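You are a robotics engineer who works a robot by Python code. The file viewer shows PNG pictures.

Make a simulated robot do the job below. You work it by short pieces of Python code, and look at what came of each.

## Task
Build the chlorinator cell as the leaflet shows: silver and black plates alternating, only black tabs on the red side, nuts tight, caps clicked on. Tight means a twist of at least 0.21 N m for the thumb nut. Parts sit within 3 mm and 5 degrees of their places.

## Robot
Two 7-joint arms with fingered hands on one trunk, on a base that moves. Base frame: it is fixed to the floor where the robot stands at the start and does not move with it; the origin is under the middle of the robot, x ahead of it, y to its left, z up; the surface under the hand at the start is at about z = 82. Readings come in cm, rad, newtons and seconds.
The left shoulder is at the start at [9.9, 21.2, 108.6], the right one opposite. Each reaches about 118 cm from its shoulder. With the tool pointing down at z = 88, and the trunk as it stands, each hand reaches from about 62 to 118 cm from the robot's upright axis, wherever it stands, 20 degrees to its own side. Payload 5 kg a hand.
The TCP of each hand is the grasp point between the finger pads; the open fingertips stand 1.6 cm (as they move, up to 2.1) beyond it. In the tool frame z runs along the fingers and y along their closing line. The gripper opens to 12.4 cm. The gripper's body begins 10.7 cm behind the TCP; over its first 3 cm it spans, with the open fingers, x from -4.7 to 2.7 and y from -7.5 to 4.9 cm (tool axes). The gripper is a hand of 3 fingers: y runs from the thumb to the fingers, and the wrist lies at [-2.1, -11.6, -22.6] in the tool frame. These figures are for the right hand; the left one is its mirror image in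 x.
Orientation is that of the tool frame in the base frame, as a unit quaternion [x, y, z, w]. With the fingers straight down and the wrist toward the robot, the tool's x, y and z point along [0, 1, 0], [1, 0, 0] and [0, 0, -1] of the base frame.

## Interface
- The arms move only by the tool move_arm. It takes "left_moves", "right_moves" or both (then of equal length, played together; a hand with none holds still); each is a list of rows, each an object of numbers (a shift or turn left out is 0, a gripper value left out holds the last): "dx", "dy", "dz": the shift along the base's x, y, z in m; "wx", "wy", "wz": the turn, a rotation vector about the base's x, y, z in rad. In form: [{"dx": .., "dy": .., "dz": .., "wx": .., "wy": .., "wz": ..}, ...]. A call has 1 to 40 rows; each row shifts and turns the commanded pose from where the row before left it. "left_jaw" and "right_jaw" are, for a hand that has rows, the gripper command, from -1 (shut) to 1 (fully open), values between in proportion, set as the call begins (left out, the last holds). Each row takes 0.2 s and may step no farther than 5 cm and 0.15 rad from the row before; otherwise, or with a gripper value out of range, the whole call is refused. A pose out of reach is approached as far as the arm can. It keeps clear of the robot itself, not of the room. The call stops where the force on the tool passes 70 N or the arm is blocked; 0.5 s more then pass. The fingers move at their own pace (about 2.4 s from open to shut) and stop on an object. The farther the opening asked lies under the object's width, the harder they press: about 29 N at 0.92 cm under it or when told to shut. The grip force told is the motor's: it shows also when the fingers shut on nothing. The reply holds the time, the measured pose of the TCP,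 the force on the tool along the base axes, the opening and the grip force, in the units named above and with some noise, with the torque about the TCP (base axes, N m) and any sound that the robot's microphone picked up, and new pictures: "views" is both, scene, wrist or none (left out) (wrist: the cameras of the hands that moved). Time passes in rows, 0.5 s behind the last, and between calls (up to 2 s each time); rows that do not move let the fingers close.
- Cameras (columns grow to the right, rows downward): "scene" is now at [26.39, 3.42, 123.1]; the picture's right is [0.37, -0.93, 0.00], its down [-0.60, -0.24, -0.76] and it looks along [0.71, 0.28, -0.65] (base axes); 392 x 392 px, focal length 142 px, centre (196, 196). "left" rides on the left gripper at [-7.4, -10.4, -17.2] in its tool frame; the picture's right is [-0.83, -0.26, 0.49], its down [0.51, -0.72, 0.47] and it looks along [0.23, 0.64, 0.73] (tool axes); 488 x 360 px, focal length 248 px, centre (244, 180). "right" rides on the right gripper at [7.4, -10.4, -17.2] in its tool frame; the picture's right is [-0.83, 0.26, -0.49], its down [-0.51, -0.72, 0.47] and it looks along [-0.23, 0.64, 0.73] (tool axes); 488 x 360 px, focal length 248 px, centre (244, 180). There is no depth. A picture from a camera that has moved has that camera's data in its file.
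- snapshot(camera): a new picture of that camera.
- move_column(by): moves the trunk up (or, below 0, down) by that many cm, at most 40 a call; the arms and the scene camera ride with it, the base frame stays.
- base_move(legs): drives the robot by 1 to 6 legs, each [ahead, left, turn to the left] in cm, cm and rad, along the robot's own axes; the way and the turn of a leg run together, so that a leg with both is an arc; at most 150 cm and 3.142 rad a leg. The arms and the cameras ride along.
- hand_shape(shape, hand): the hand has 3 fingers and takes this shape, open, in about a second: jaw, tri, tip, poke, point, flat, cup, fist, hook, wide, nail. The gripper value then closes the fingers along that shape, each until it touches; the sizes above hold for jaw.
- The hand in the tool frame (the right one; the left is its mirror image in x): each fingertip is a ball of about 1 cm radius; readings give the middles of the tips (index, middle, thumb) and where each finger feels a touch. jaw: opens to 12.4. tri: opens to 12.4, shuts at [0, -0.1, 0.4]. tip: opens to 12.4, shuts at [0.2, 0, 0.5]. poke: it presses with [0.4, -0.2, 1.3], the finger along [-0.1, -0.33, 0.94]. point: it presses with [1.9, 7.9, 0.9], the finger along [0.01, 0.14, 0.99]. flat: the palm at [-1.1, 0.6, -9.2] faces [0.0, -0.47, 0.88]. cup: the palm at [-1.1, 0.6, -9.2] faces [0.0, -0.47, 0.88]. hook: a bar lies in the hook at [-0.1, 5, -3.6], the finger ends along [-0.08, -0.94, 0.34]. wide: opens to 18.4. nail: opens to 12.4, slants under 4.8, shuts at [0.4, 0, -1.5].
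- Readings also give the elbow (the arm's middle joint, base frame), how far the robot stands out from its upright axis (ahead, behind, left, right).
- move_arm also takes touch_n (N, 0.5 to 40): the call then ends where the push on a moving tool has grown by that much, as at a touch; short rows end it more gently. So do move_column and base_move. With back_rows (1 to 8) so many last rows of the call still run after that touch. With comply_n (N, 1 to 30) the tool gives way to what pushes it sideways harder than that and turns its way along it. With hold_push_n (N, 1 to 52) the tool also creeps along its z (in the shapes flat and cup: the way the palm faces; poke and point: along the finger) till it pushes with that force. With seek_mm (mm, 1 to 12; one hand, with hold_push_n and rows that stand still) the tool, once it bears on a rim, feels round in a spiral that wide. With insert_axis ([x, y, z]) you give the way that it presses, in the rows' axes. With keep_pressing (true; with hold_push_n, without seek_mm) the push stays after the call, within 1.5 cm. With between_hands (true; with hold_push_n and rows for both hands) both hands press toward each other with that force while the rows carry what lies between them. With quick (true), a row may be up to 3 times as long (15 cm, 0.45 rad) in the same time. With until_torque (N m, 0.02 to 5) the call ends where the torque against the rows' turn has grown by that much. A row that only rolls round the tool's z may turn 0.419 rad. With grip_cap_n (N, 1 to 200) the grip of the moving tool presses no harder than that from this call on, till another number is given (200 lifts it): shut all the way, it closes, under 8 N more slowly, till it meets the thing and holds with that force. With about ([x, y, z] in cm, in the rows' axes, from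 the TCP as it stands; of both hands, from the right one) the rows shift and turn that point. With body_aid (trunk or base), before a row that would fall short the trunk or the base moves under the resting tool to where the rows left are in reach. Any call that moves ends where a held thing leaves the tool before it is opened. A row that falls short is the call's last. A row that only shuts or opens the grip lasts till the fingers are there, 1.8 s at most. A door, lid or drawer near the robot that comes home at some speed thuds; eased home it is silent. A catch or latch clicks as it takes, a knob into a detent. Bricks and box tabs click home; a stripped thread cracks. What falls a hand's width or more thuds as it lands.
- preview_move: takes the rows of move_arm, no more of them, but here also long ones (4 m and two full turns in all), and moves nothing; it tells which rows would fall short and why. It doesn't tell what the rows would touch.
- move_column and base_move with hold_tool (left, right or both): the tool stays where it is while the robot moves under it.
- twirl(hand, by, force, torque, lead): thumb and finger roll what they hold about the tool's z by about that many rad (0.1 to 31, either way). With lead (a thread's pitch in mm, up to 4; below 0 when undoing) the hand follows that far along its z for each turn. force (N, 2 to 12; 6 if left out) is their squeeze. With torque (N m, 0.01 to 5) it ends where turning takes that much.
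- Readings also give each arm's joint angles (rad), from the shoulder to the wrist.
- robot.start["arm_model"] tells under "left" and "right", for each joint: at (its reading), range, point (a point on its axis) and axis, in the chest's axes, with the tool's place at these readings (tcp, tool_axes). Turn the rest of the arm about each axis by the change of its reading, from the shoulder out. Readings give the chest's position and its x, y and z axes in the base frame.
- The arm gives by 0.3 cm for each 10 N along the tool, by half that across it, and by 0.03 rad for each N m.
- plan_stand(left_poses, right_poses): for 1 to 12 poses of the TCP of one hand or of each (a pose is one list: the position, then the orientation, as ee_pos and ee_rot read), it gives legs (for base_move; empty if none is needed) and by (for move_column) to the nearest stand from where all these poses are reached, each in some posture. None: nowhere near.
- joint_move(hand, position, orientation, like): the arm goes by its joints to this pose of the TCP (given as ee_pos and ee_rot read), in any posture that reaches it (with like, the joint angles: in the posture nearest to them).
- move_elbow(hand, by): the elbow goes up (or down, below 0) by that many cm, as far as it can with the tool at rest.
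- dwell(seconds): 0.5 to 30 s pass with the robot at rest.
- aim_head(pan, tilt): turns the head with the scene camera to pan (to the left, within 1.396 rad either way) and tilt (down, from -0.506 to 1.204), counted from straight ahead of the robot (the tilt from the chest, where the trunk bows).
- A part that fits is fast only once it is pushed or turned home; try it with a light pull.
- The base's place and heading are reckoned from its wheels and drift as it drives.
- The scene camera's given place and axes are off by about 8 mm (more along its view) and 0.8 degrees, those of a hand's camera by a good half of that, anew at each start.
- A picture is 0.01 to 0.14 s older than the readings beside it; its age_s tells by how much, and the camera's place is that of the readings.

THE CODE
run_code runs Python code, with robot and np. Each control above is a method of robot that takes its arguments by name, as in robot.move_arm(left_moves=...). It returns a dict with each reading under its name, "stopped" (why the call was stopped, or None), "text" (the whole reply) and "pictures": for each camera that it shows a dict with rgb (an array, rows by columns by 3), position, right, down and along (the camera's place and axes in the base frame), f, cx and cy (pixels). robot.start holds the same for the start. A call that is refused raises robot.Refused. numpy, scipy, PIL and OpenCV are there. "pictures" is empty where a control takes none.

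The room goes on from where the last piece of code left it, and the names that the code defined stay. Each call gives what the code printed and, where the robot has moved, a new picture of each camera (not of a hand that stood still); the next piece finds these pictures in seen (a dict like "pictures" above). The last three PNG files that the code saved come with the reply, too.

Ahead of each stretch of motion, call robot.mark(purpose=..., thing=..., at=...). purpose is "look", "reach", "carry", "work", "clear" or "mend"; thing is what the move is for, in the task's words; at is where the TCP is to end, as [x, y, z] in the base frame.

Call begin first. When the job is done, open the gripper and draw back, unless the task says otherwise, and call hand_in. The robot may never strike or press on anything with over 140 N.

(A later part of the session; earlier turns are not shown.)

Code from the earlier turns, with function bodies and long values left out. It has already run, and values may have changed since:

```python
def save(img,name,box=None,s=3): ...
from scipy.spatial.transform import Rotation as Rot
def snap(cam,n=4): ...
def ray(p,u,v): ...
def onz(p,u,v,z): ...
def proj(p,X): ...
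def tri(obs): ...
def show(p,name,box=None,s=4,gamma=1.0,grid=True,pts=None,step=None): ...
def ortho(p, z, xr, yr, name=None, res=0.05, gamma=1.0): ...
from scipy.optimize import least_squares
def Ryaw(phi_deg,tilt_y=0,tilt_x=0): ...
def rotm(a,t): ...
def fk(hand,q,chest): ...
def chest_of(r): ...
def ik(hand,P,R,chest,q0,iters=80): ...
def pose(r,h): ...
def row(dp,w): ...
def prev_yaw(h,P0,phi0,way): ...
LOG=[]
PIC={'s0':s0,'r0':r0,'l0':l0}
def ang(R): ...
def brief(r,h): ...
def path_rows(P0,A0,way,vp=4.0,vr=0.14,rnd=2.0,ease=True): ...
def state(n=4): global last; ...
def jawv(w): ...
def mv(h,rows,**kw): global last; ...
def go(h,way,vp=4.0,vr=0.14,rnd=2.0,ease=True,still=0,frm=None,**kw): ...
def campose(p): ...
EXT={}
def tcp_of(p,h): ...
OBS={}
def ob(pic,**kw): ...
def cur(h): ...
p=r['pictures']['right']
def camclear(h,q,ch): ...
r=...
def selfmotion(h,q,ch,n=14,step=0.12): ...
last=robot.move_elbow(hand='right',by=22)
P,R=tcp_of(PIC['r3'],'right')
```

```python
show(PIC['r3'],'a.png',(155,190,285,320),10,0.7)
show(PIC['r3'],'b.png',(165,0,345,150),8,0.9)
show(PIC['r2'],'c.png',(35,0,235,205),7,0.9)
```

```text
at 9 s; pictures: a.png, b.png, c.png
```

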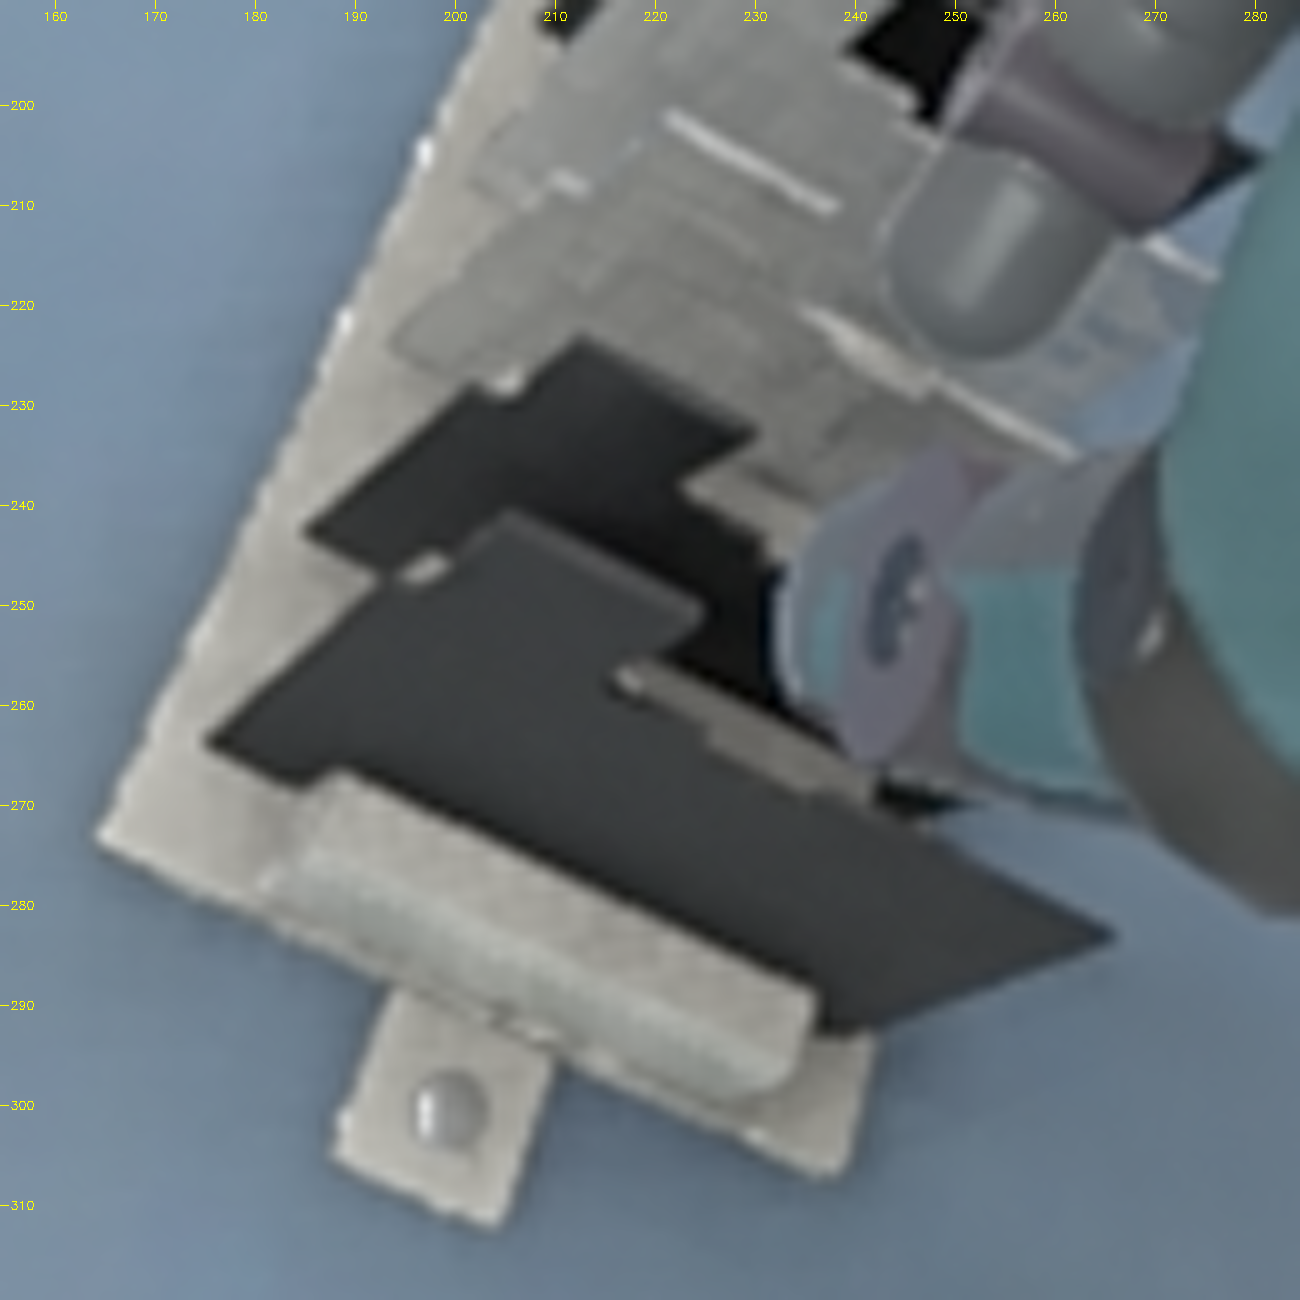

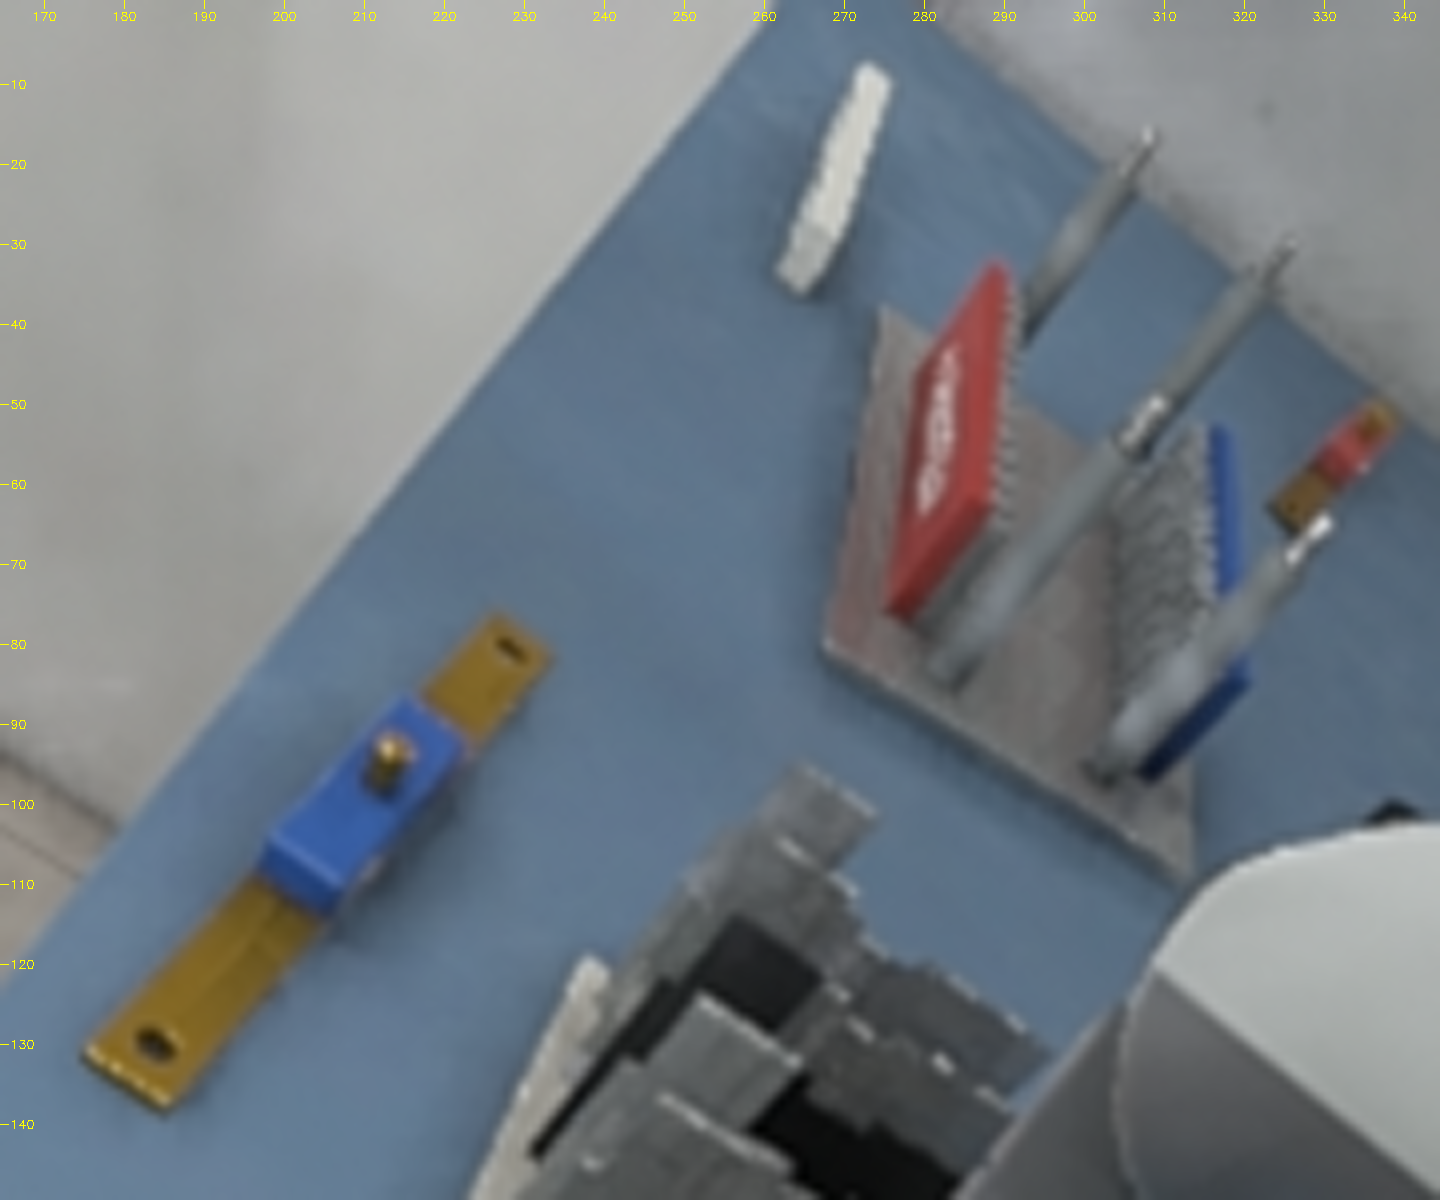

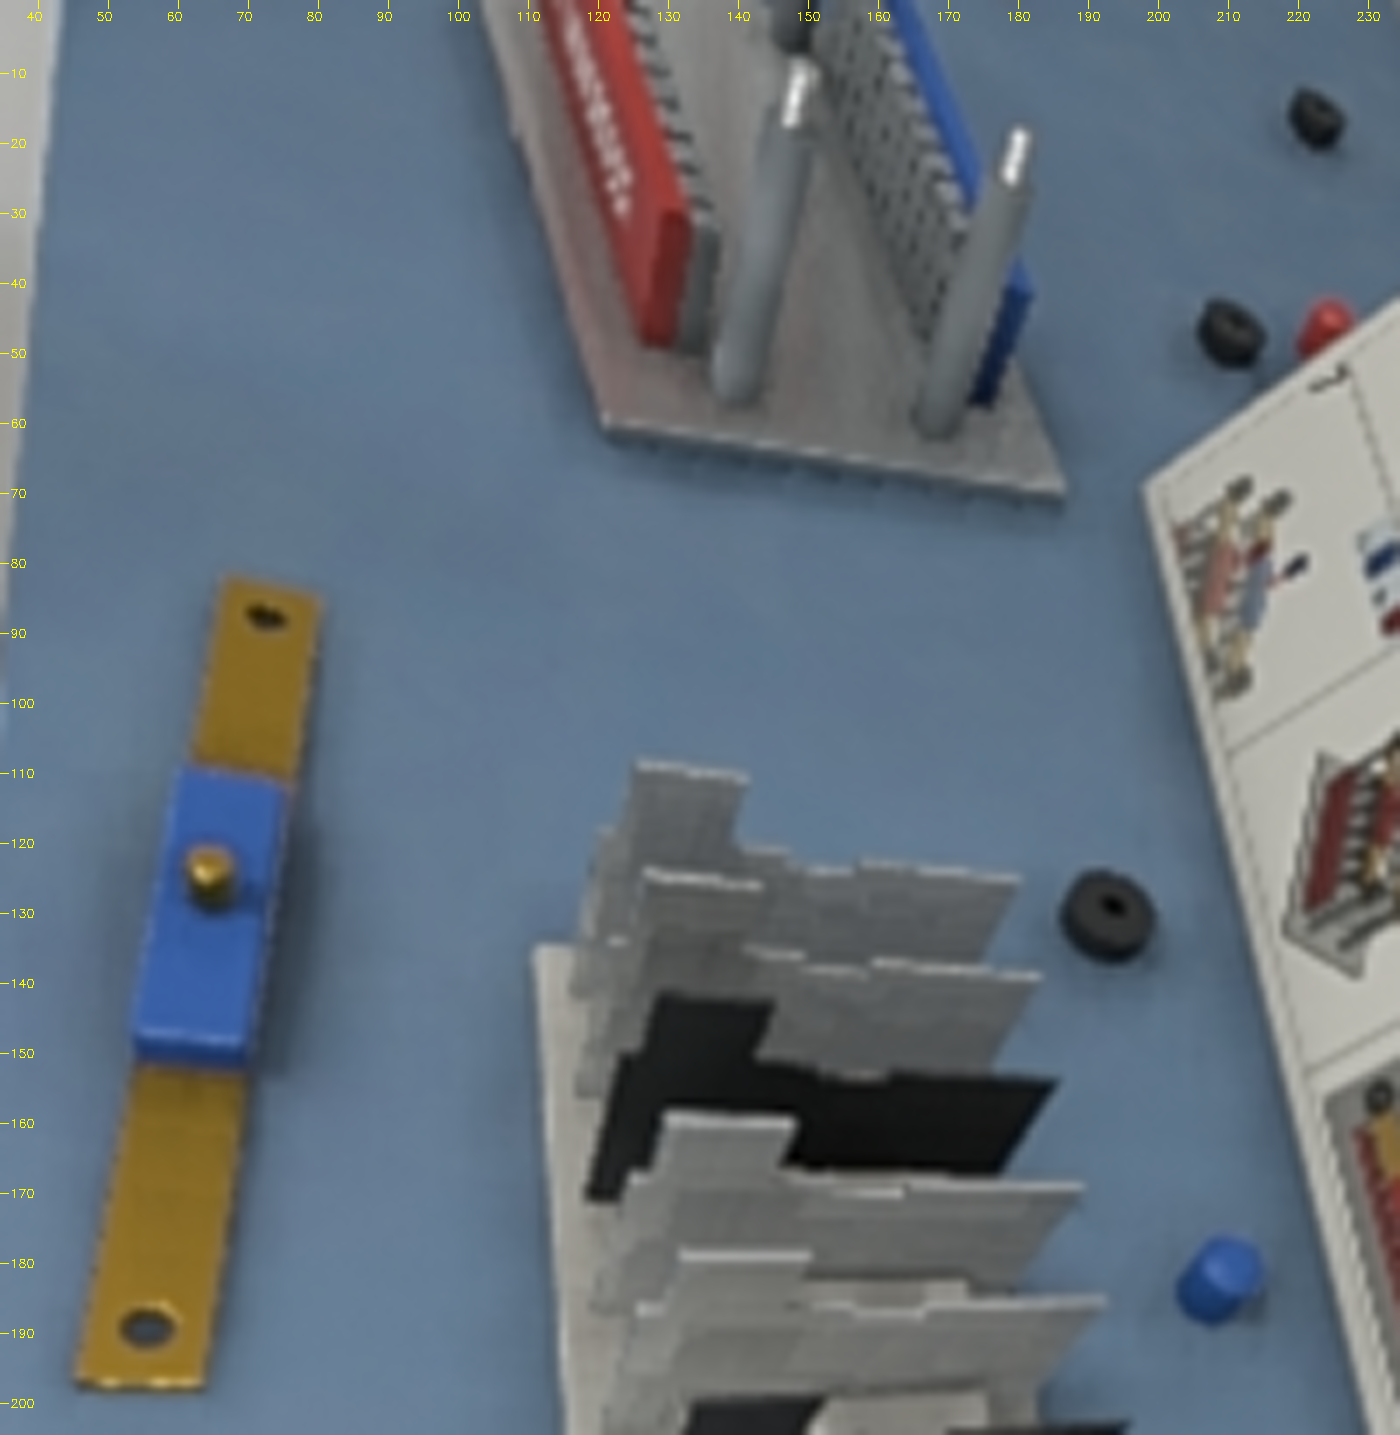

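```python
ob('r3',F11=(266,283.1),N11=(174.9,263.7),N10=(184.8,242.6),Ta9=(221,201),Tb9=(238,210.3),Ta11=(205.6,241),Tb11=(224.8,250.3),Ta10=(212.6,223.4),Tb10=(230.5,232.7),rackNR=(163.8,273),earN=(187.3,305.2),earF=(204.2,312.3),rackFR=(238.3,307.3),screwR=(199.3,300.5),
   holeBR=(183.8,130),holeBL=(228,80.3),barBRn=(174.6,131),barBRf=(185.3,138),barBLn=(226.3,75.8),barBLf=(233.5,81.4),Ta1=(264.8,95.2),Tb1=(274,101),Ta4=(251.8,124),Tb4=(265,132.4),Ta3=(256.5,114),Tb3=(267.3,121),N3=(231,144.3),rackNL=(237.8,118.6),
   cNR=(267.2,80),cNL=(274.5,37.5),pFR=(330.3,64),pNR=(309.6,49.3),pNL=(308.3,15.6),pFL=(325.8,29.8),nutD=(358.0,89.3))
ob('r2',N11=(129.6,332),N10=(127.7,306.9),rackNR=(124.6,347.7),earN=(161.2,354),earF=(178.7,347.2),rackFR=(204.7,320.3),screwR=(169.2,342.5),holeBR=(55.6,189.3),holeBL=(72.4,87.5),barBRn=(45.2,197.3),barBRf=(63.8,197.5),barBLn=(66.5,81.4),barBLf=(80.6,84.2),rackNL=(110.6,134.4),
   cNR=(120.4,60),cFR=(186.6,69.6),pFR=(180.4,18),pNR=(149.2,8.3),nutD=(222.8,15.3),nutB=(210.9,45.6),leafBR=(232.3,213.3),leafBL=(197.7,69))
ob('r1',cFR=(31.3,84),leafBL=(43.7,72.3),nutB=(38.5,26))
ob('r0',leafBR=(178.3,254.4))
ob('s0',F1=(228,184.5),F2=(236,185),F4=(252,186.2),F5=(260,186.8),F6=(268,187.5),F7=(276.3,188),nutA=(215,186.6),screwL=(218,205.3),pFL=(112,165.5),pNL=(104.5,175),pFR=(164,165.6),pNR=(161.6,175.2),cNL=(104.5,204.6),cNR=(169.7,204.6),cFR=(173.7,181.8),
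   nutD=(127,158.5),nutB=(154.6,169),nutC=(167.5,161.1),rackNR=(318,225),rackNL=(221.5,216),leafBR=(256.8,185.8),leafBL=(171.4,178.6),barBRn=(259.7,240.7),holeBR=(255.6,237))
ob('l0',pFL=(330.7,198.5),pNL=(376,229),pFR=(430.3,85.5),cNL=(403.5,286.5),nutD=(234.3,177.6),nutB=(321.5,138),nutC=(308,106.3),leafBL=(384.2,118.8))
CAMOF=lambda k:{'r':'right','l':'left','s':'scene'}[k[0]]
CAL={'right':np.zeros(6),'left':np.zeros(6),'scene':np.zeros(6)}; DP={}
def fix(p,cam,d=None,cal=None):
    c,C=campose(p); e=CAL[cam] if cal is None else cal
    c2=c+C@e[:3]; C2=C@Rot.from_rotvec(e[3:]).as_matrix()
    if d is not None: c2=c2+d[:3]; C2=Rot.from_rotvec(d[3:]).as_matrix()@C2
    q=dict(p); q.update(position=c2,right=C2[:,0],down=C2[:,1],along=C2[:,2]); q['cx']=p['cx']-0.5; q['cy']=p['cy']-0.5; return q
def cam(k): return fix(PIC[k],CAMOF(k),DP.get(k))
PT={}
def ba(extra=None,verbose=True,sp=0.04,sr=0.0008):
    names=[k for k,o in OBS.items() if len(o)>1]; pics=sorted({p for k in names for p in OBS[k]})
    X0=[PT[k] if k in PT else tri([(cam(p),*uv) for p,uv in OBS[k].items()])[0] for k in names]
    cams=['right','left','scene']; x0=np.r_[np.concatenate([CAL[c] for c in cams]),np.zeros(6*len(pics)),np.ravel(X0)]
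    idx={p:([i for i,k in enumerate(names) if p in OBS[k]],np.array([OBS[k][p] for k in names if p in OBS[k]])) for p in pics}
    def res(x,det=False):
        cal={c:x[6*i:6*i+6] for i,c in enumerate(cams)}; X=x[18+6*len(pics):].reshape(-1,3); out=[];D={}
        for j,p in enumerate(pics):
            d=x[18+6*j:24+6*j]; q=fix(PIC[p],CAMOF(p),d,cal[CAMOF(p)]); e=proj(q,X[idx[p][0]])-idx[p][1]; D[p]=e
            out+= [e.ravel()/0.35,d[:3]/sp,d[3:]/sr]
        for c in cams:
            s=1 if c=='scene' else 0.6; out+=[cal[c][:3]/(0.6*s),cal[c][3:]/(0.010*s)]
        if extra: out.append(extra(dict(zip(names,X)),cal))
        return D if det else np.concatenate(out)
    r=least_squares(res,x0,loss='soft_l1',f_scale=1.5,x_scale='jac'); x=r.x
    cov=np.linalg.inv(r.jac.T@r.jac); sd=np.sqrt(np.diag(cov))
    for i,c in enumerate(cams):
        CAL[c]=x[6*i:6*i+6].copy(); print(c,CAL[c][:3],np.degrees(CAL[c][3:]),'+-',sd[6*i:6*i+3],np.degrees(sd[6*i+3:6*i+6]))
    for j,p in enumerate(pics): DP[p]=x[18+6*j:24+6*j].copy()
    for k,X in zip(names,x[18+6*len(pics):].reshape(-1,3)): PT[k]=X
    D=res(x,True)
    for p in pics:
        e=D[p]; print(p,len(e),'rms',round(float(np.sqrt((e**2).mean())),2),DP[p][:3],np.degrees(DP[p][3:]),[(names[i],np.round(v,1).tolist()) for i,v in zip(idx[p][0],e) if np.abs(v).max()>0.9])
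ba()
for k in PT: print(k,PT[k],end='; ')
```

```text
right [-0.33 -0.24 -0.38] [-0.04 -0.17  0.27] +- [0.19 0.19 0.24] [0.15 0.13 0.18]
left [-0.01  0.06  0.4 ] [-0.15 -0.38 -0.07] +- [0.3  0.3  0.32] [0.26 0.28 0.22]
scene [ 0.2  -0.47  0.12] [-0.21  0.4  -0.71] +- [0.33 0.34 0.27] [0.26 0.25 0.2 ]
l0 8 rms 0.1 [ 0.  0. -0.] [ 0. -0.  0.] []
r0 10 rms 0.09 [ 0.   -0.01  0.  ] [-0. -0.  0.] []
r1 33 rms 0.13 [-0.02 -0.01 -0.02] [-0.01  0.02 -0.  ] []
r2 54 rms 0.14 [0.02 0.05 0.02] [ 0.07 -0.01 -0.  ] []
r3 31 rms 0.26 [-0.   -0.03 -0.01] [-0.02 -0.01  0.  ] [('N3', [-1.2, -0.4])]
s0 24 rms 0.2 [ 0. -0.  0.] [-0. -0.  0.] []
F1 [74.4   7.96 89.87]; F2 [75.25  5.03 89.84]; F3 [76.01  2.01 89.83]; F4 [76.82 -1.   89.91]; F5 [77.65 -3.96 89.89]; F6 [78.44 -6.95 89.89]; F7 [79.23 -9.94 89.93]; nutA [78.58 13.72 84.08]; screwL [68.71  9.61 82.7 ]; F8 [ 79.93 -12.34  89.86]; F9 [ 80.9  -15.9   89.82]; F10 [ 81.68 -18.92  89.8 ]; F11 [ 82.31 -21.3   89.83]; Ta2 [65.99  2.38 92.36]; Tb2 [68.3   2.89 92.5 ]; Ta4 [67.59 -3.63 92.41]; Tb4 [69.93 -3.05 92.5 ]; Ta5 [68.4  -6.59 92.32]; Tb5 [70.71 -6.04 92.51]; Ta8 [ 70.6  -14.75  92.4 ]; Tb8 [ 72.91 -14.14  92.42]; Tb1 [67.46  5.96 92.42]; Ta3 [66.82 -0.55 92.24]; Tb3 [69.1   0.04 92.31]; N3 [66.4  -0.24 82.79]; S3 [66.42 -0.56 89.76]; S2 [65.57  2.44 89.71]; S4 [67.2  -3.61 89.86]; S5 [67.96 -6.67 90.  ]; S8 [ 70.29 -14.96  89.98]; leafBR [88.5  -4.14 82.93]; Ta1 [65.33  5.49 92.23]; Ta9 [ 71.61 -18.54  92.39]; Tb9 [ 73.92 -17.89  92.4 ]; N11 [ 72.8  -24.21  83.07]; N10 [ 72.   -21.23  83.13]; rackNR [ 72.5  -25.92  83.01]; earN [ 77.36 -26.91  82.71]; earF [ 79.7  -26.26  82.71]; rackFR [ 83.42 -22.99  82.79]; screwR [ 78.26 -25.63  82.91]; holeBR [59.   -5.63 82.81]; holeBL [55.35 15.3  82.75]; barBRn [58.16 -7.05 82.6 ]; barBRf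 [60.3  -6.65 82.66]; barBLn [54.06 16.58 82.49]; barBLf [56.14 17.2  82.33]; rackNL [63.64  7.   82.89]; cNR [61.03 27.55 83.09]; cNL [51.14 51.57 83.05]; pFR [70.54 34.2  94.43]; pNR [64.29 31.62 94.41]; pNL [56.13 51.2  94.29]; pFL [62.51 53.8  94.27]; nutD [85.34 70.46 83.61]; cFR [75.64 33.49 83.21]; nutB [81.59 48.64 83.77]; leafBL [78.58 36.83 82.57]; nutC [92.38 46.8  83.72];
at 9 s; pictures: none, as the robot has not moved
```

```python
c3=cam('r3'); P,R=tcp_of(PIC['r3'],'right')
print('tips px',proj(c3,np.array([P+R@np.array(t) for t in last['right_fingertips']])))
Ta=onz(c3,*OBS['Ta11']['r3'],92.4);Tb=onz(c3,*OBS['Tb11']['r3'],92.4); print(Ta,Tb,np.linalg.norm(Ta-Tb))
print('Ta10',onz(c3,*OBS['Ta10']['r3'],92.4),onz(c3,*OBS['Tb10']['r3'],92.4))
d=PT['F10']-PT['F1']; print('rack dir',np.degrees(np.arctan2(d[1],d[0])),np.linalg.norm(d)/9)
for a,b in (('S2','F2'),('S3','F3'),('S4','F4'),('S5','F5'),('S8','F8'),('N11','F11')):
    d=PT[b]-PT[a]; print(a,np.degrees(np.arctan2(d[1],d[0])),np.linalg.norm(d[:2]))
G=(Ta+Tb)/2; G[2]=91.35
Rg=Ryaw(105); Pg=G-Rg@np.array([0.2,-0.05,0.5]); print(Pg)
robot.mark(purpose='reach',thing='black plate',at=[float(v) for v in Pg])
r=go('right',[(Pg+[0,0,3],105),(Pg,105)],vp=1.5,touch_n=4,still=1,frm=cur('right'),rnd=1)
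PIC['r4']=snap('right',4); show(PIC['r4'],'a.png',(150,150,340,340),7,0.7)
P,R=tcp_of(PIC['r4'],'right'); print(P,ang(R),last['right_elbow'])
```

```text
tips px [[251.29 218.01]
 [309.57 219.7 ]
 [244.19 252.81]]
[ 73.06 -23.63  92.4 ] [ 75.31 -22.98  92.4 ] 2.335414449815953
Ta10 [ 72.49 -21.52  92.4 ] [ 74.72 -20.9   92.4 ]
rack dir -74.8474063323297 3.094070849509146
S2 14.968475655199056 10.017486841616185
S3 15.014164232038677 9.929363530868407
S4 15.205564352000758 9.966449837946689
S5 15.57267261285809 10.065221207640656
S8 15.192561352958728 9.986073113032965
N11 17.00886514578137 9.944889023941291
[ 74.36 -23.2   91.85]
t=12.3 right P=[ 74.11 -23.27  91.87] ang=[105.29  -0.07   0.36] F=[ 0.7 -0.9  0.1] T=[0.   0.04 0.  ] open=1.18 grip=0.1 stop=None
   > right joints allow a turn about the tool's z of: [4.189, -1.92]
[ 74.22 -23.21  91.86] [105.3   -0.04   0.13] [41.25, -56.34, 117.66]
at 12 s; pictures: scene, right, a.png
```

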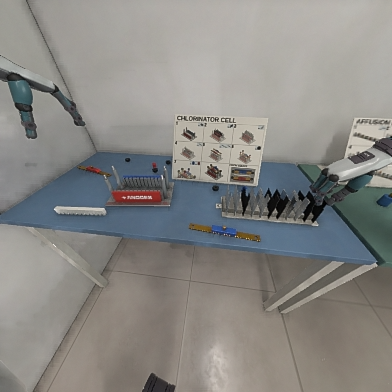

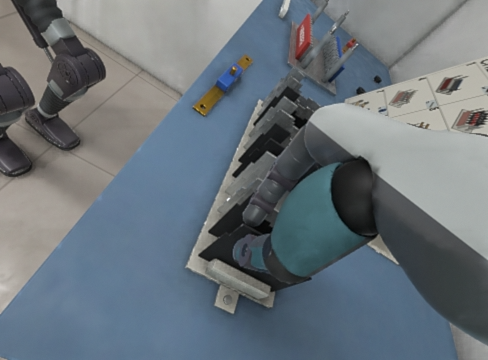

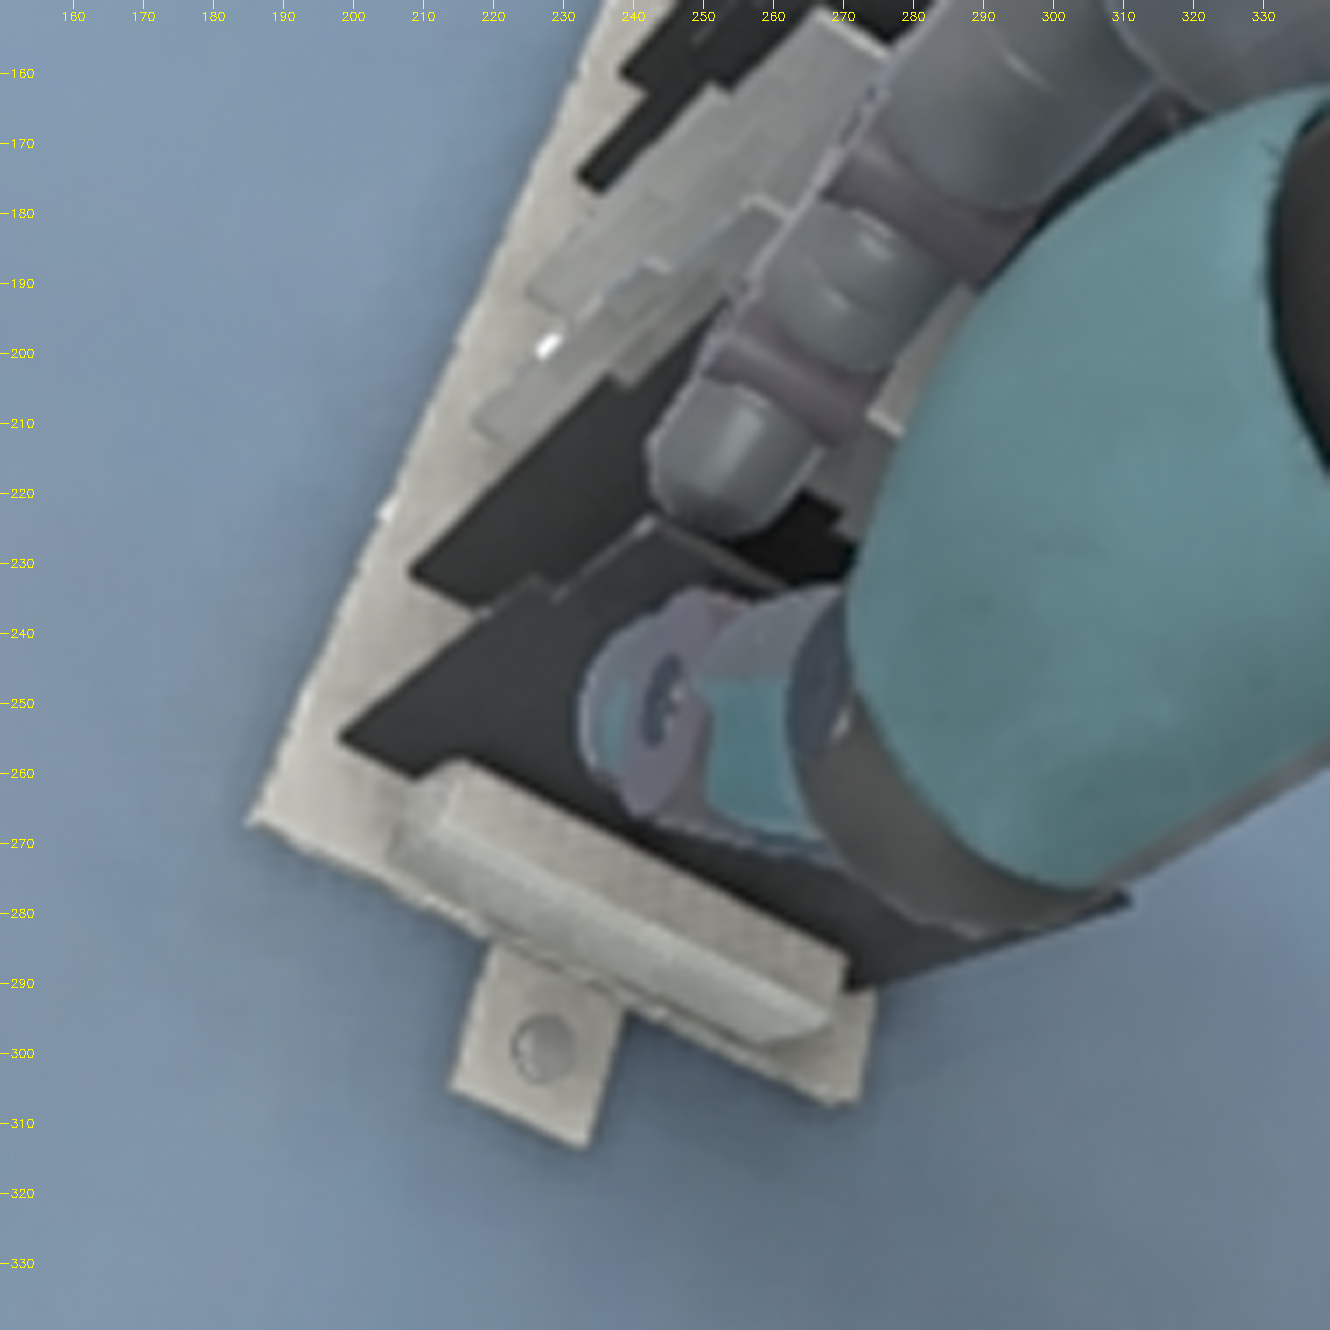

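```python
ob('r4',N11=(197.6,255),N10=(207.7,231.4),F11=(311.2,278.3),rackNR=(184.4,267),earN=(213.4,305),earF=(233.2,313.8),rackFR=(272,307.5),screwR=(227.3,299.2),Ta11=(242.8,223.5))
Z=row([0,0,0],[0,0,0])
r=mv('right',[Z],jaw=-1); print(r['right_fingertips'])
PIC['r5']=snap('right',3); show(PIC['r5'],'a.png',(150,150,340,340),6,0.7)
P,R=tcp_of(PIC['r5'],'right'); print(P,ang(R))
```

```text
t=13.6 right P=[ 74.13 -23.27  91.84] ang=[105.17  -0.08   0.24] F=[ 0.7 -0.1 -0.2] T=[ 0.02 -0.04 -0.07] open=0.0 grip=28.7 stop=None
   > right joints allow a turn about the tool's z of: [4.189, -1.92]
[[0.4, 0.68, 0.44], [-1.23, -0.54, -6.31], [0.01, -0.84, 0.29]]
[ 74.29 -23.23  91.77] [105.05   0.01  -0.01]
at 14 s; pictures: scene, right, a.png
```

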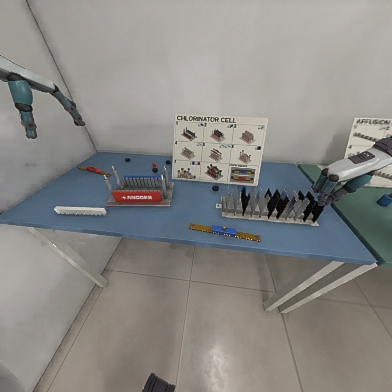

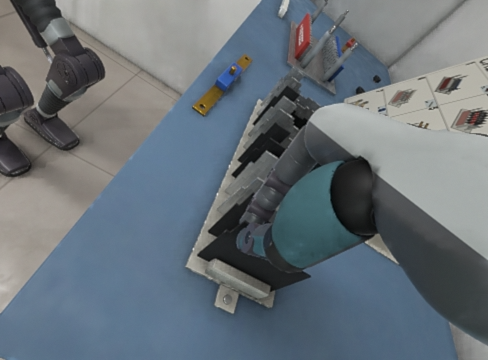

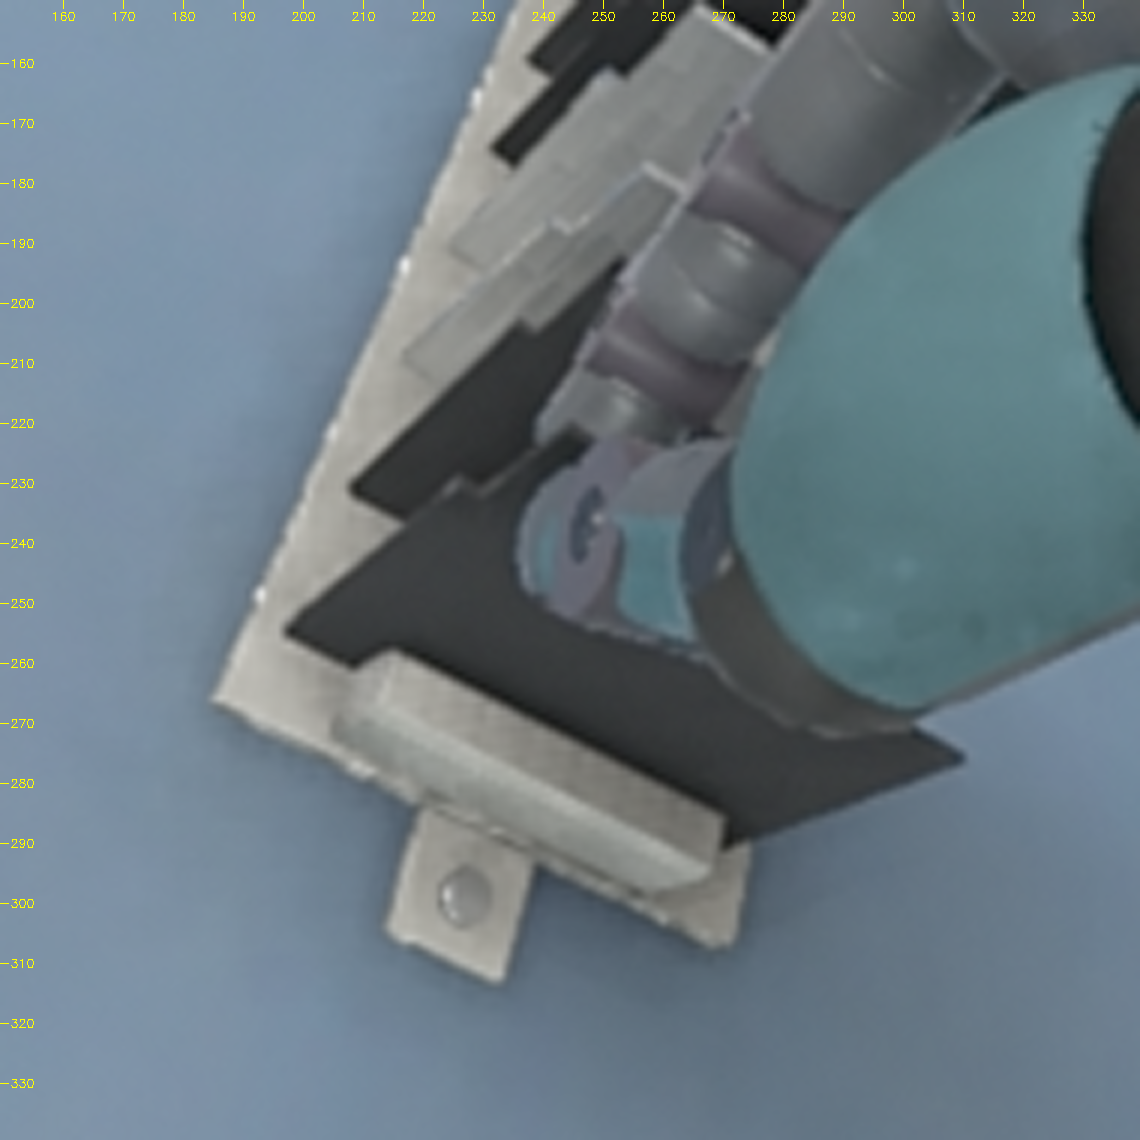

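```python
robot.mark(purpose='carry',thing='black plate',at=[56,46,93])
P,R=cur('right')
r=go('right',[(P+[0,0,11],105)],vp=2.0,frm=(P,R),still=1); print(r['right_fingertips'])
PIC['r6']=snap('right',4); show(PIC['r6'],'a.png',(150,150,340,340),6,0.7)
P,R=tcp_of(PIC['r6'],'right'); print(P,ang(R))
```

```text
t=15.6 right P=[ 74.2  -23.24 102.89] ang=[105.29  -0.07   0.36] F=[ 0.  -0.1 -0.3] T=[ 0.05  0.04 -0.01] open=0.0 grip=29.0 stop=None
   > right joints allow a turn about the tool's z of: [4.189, -1.745]
[[0.4, 0.68, 0.44], [-1.25, -0.33, -7.13], [-0.09, -0.75, 0.3]]
[ 74.2  -23.39 102.84] [105.24   0.16   0.15]
at 16 s; pictures: scene, right, a.png
```

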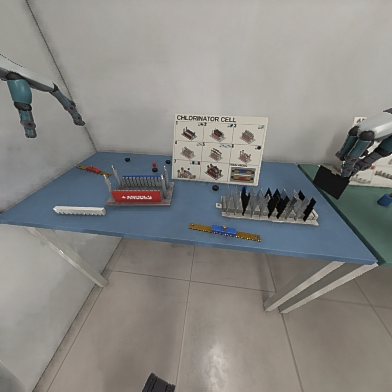

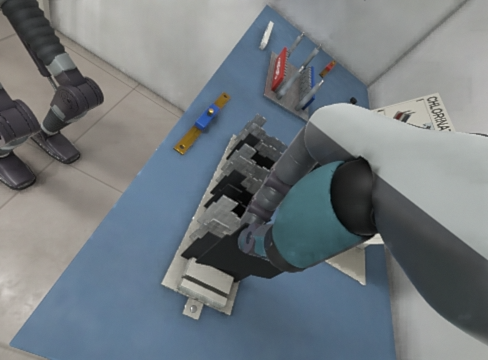

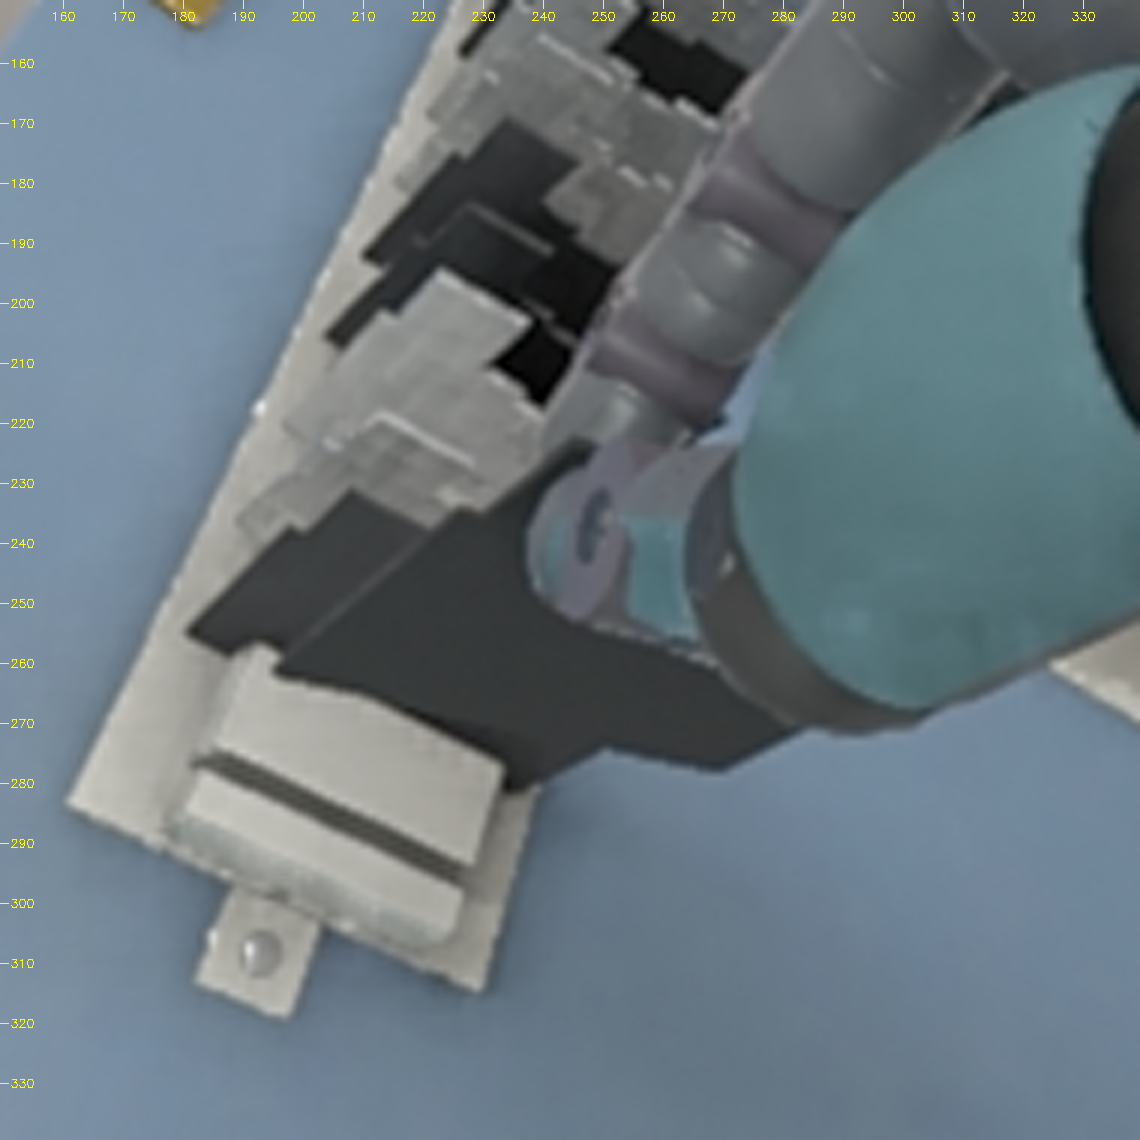

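```python
P,R=cur('right')
r=go('right',[([72,-15,106],103),([61,25,106],97)],frm=(P,R),still=1); print(r['right_fingertips'],r['right_elbow'],r['right_joint angles'])
PIC['r7']=snap('right',5); show(PIC['r7'],'a.png',(150,150,340,340),6,0.7); show(PIC['r7'],'b.png',s=3,gamma=0.8)
P,R=tcp_of(PIC['r7'],'right'); print(P,ang(R))
```

```text
t=19.0 right P=[ 60.88  24.96 106.08] ang=[97.11 -0.46  0.03] F=[ 0.6 -0.7 -0.8] T=[-0.01  0.02  0.01] open=0.0 grip=28.9 stop=None
   > right joints allow a turn about the tool's z of: [3.491, -2.443]
[[0.4, 0.68, 0.44], [-1.25, -0.33, -7.13], [0.0, -0.78, 0.36]] [52.96, -29.23, 128.43] [2.637, 0.237, -1.674, 1.653, 2.215, -0.934, -0.387]
[ 60.98  24.95 105.95] [97.06 -0.34 -0.03]
at 19 s; pictures: scene, right, a.png, b.png
```

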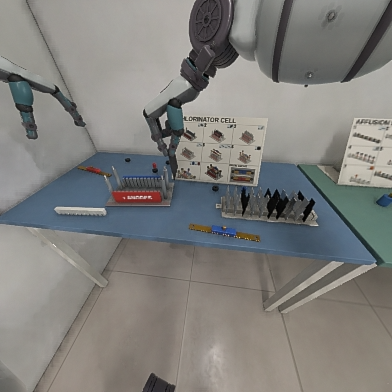

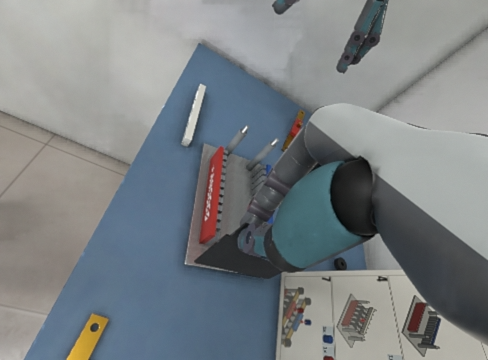

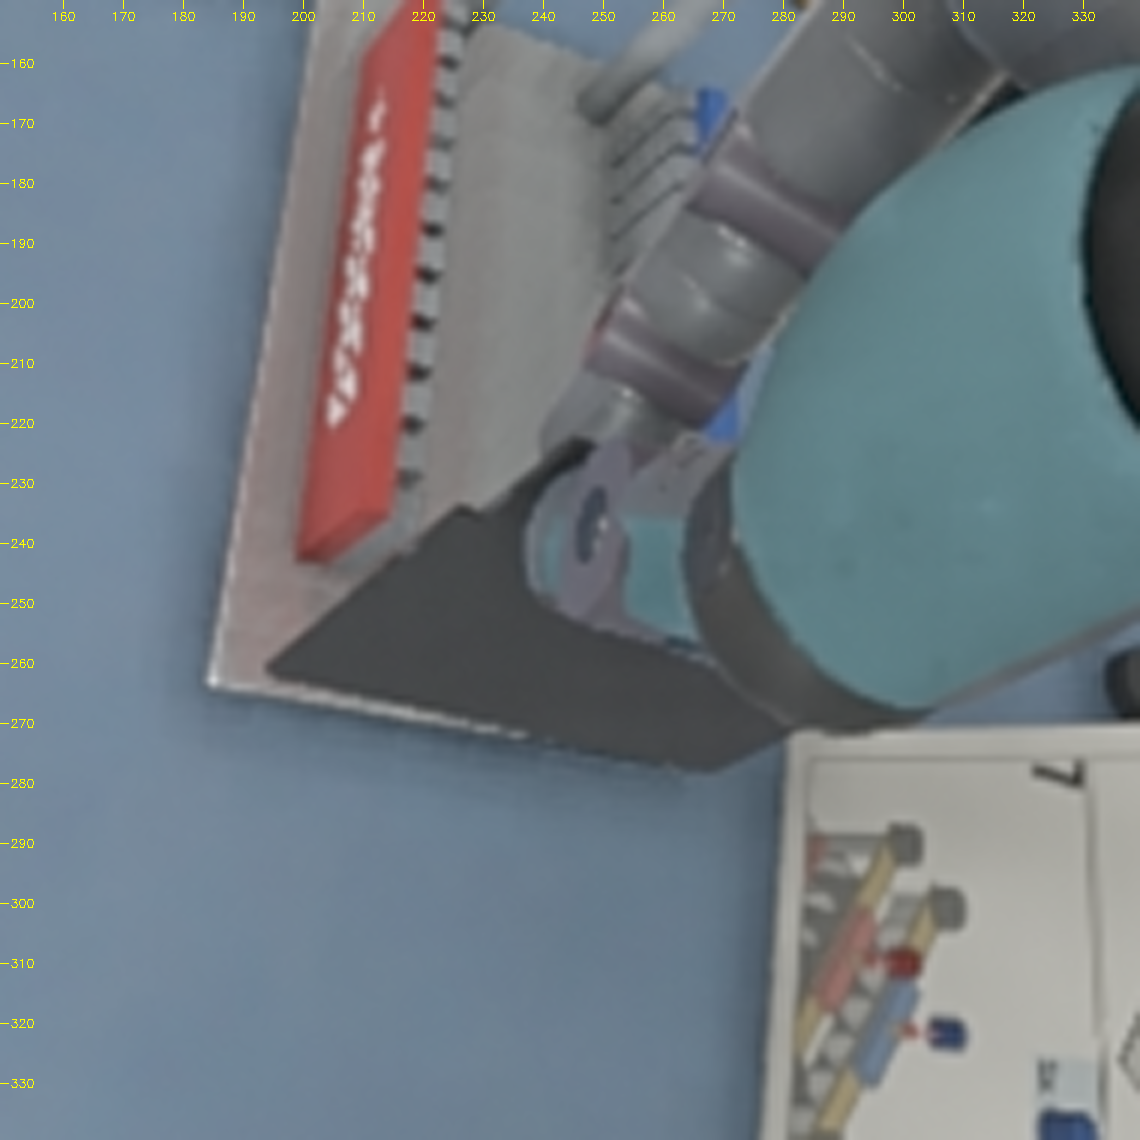

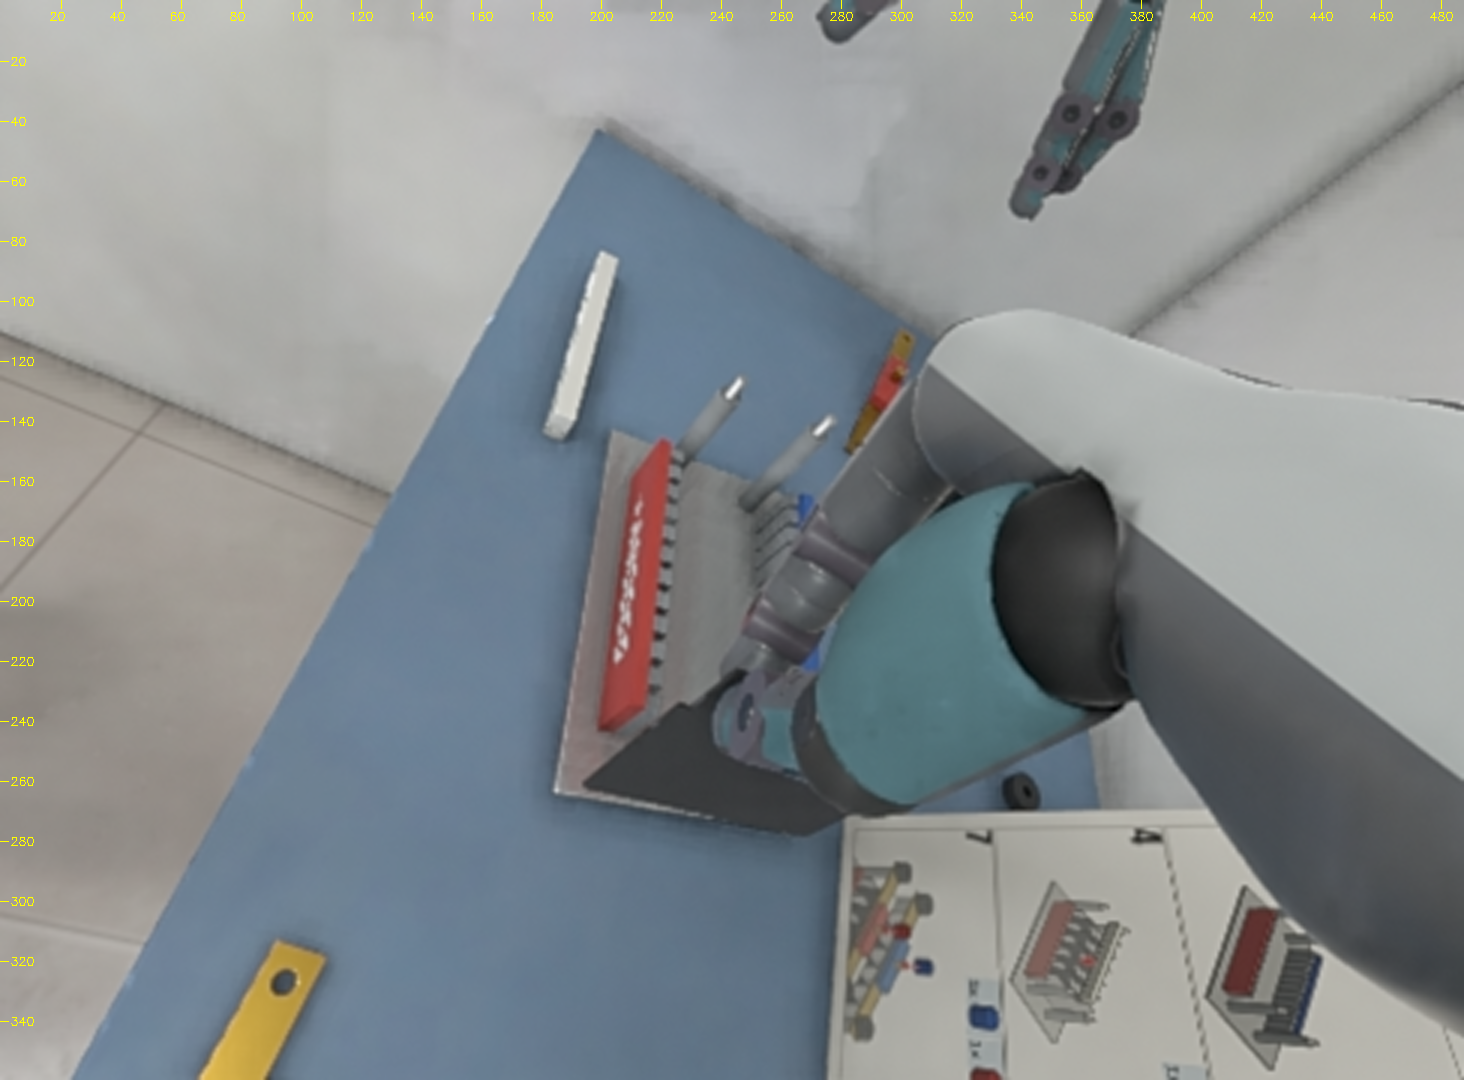

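```python
c7=cam('r7'); c3=cam('r3')
print('table corner',onz(c7,198.5,42.5,82.4),onz(c7,308,112,82.4),onz(c3,372,78,82.4),onz(cam('s0'),96,151.3,82.4))
print('wall foot',[onz(c7,u,v,0) for u,v in ((0,110),(60,135),(130,165))],[onz(c3,u,v,0) for u,v in ((55,25),(180,102))])
print('wall top of table',[onz(cam('s0'),u,v,82.4) for u,v in ((45,185),(0,213))])
show(PIC['r7'],'a.png',(175,75,315,270),7,0.8)
# left arm postures
chL=chest_of(last); q=last['left_joint angles']; print(q,last['left_elbow'])
for P,ph in (([45,63,104],10),([46,60,86],20),([55,72,108],-25),([69,79,86],0)):
    q1,err,mg,pts=ik('left',np.array(P,float),Ryaw(ph),chL,q,40); print(P,q1,round(err,2),round(mg,2),pts[3],pts[5])
```

```text
table corner [31.4  83.21 82.4 ] [71.36 93.69 82.4 ] [89.74 98.39 82.4 ] [87.58 99.33 82.4 ]
wall foot [array([-35.22,  69.47,   0.  ]), array([-11.04,  76.03,   0.  ]), array([22.21, 84.56,  0.  ])] [array([-61.33,  61.5 ,   0.  ]), array([14.98, 84.21,  0.  ])]
wall top of table [array([50.79, 88.69, 82.4 ]), array([33.34, 84.65, 82.4 ])]
[0.7, 1.351, 0.696, 1.901, 1.431, -1.731, 0.187] [13.07, 68.17, 100.89]
[45, 63, 104] [ 0.02  1.17  1.37  2.12  1.41 -1.73  0.29] 0.0 0.28 [ 1.6  66.61 95.72] [ 33.23  63.09 126.54]
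[46, 60, 86] [-0.02  0.94  1.04  2.3   1.05 -1.52  0.45] 0.0 0.21 [-4.19 61.61 87.06] [ 34.39  58.04 108.54]
[55, 72, 108] [ 0.49  1.42  0.83  1.54  1.71 -1.69 -0.48] 0.0 0.32 [ 11.62  68.85 103.67] [ 45.41  78.82 130.54]
[69, 79, 86] [ 0.91  1.3   0.07  1.34  1.38 -1.22 -0.25] 0.0 0.79 [16.73 67.36 97.68] [ 57.42  81.13 108.54]
at 19 s; pictures: a.png
```

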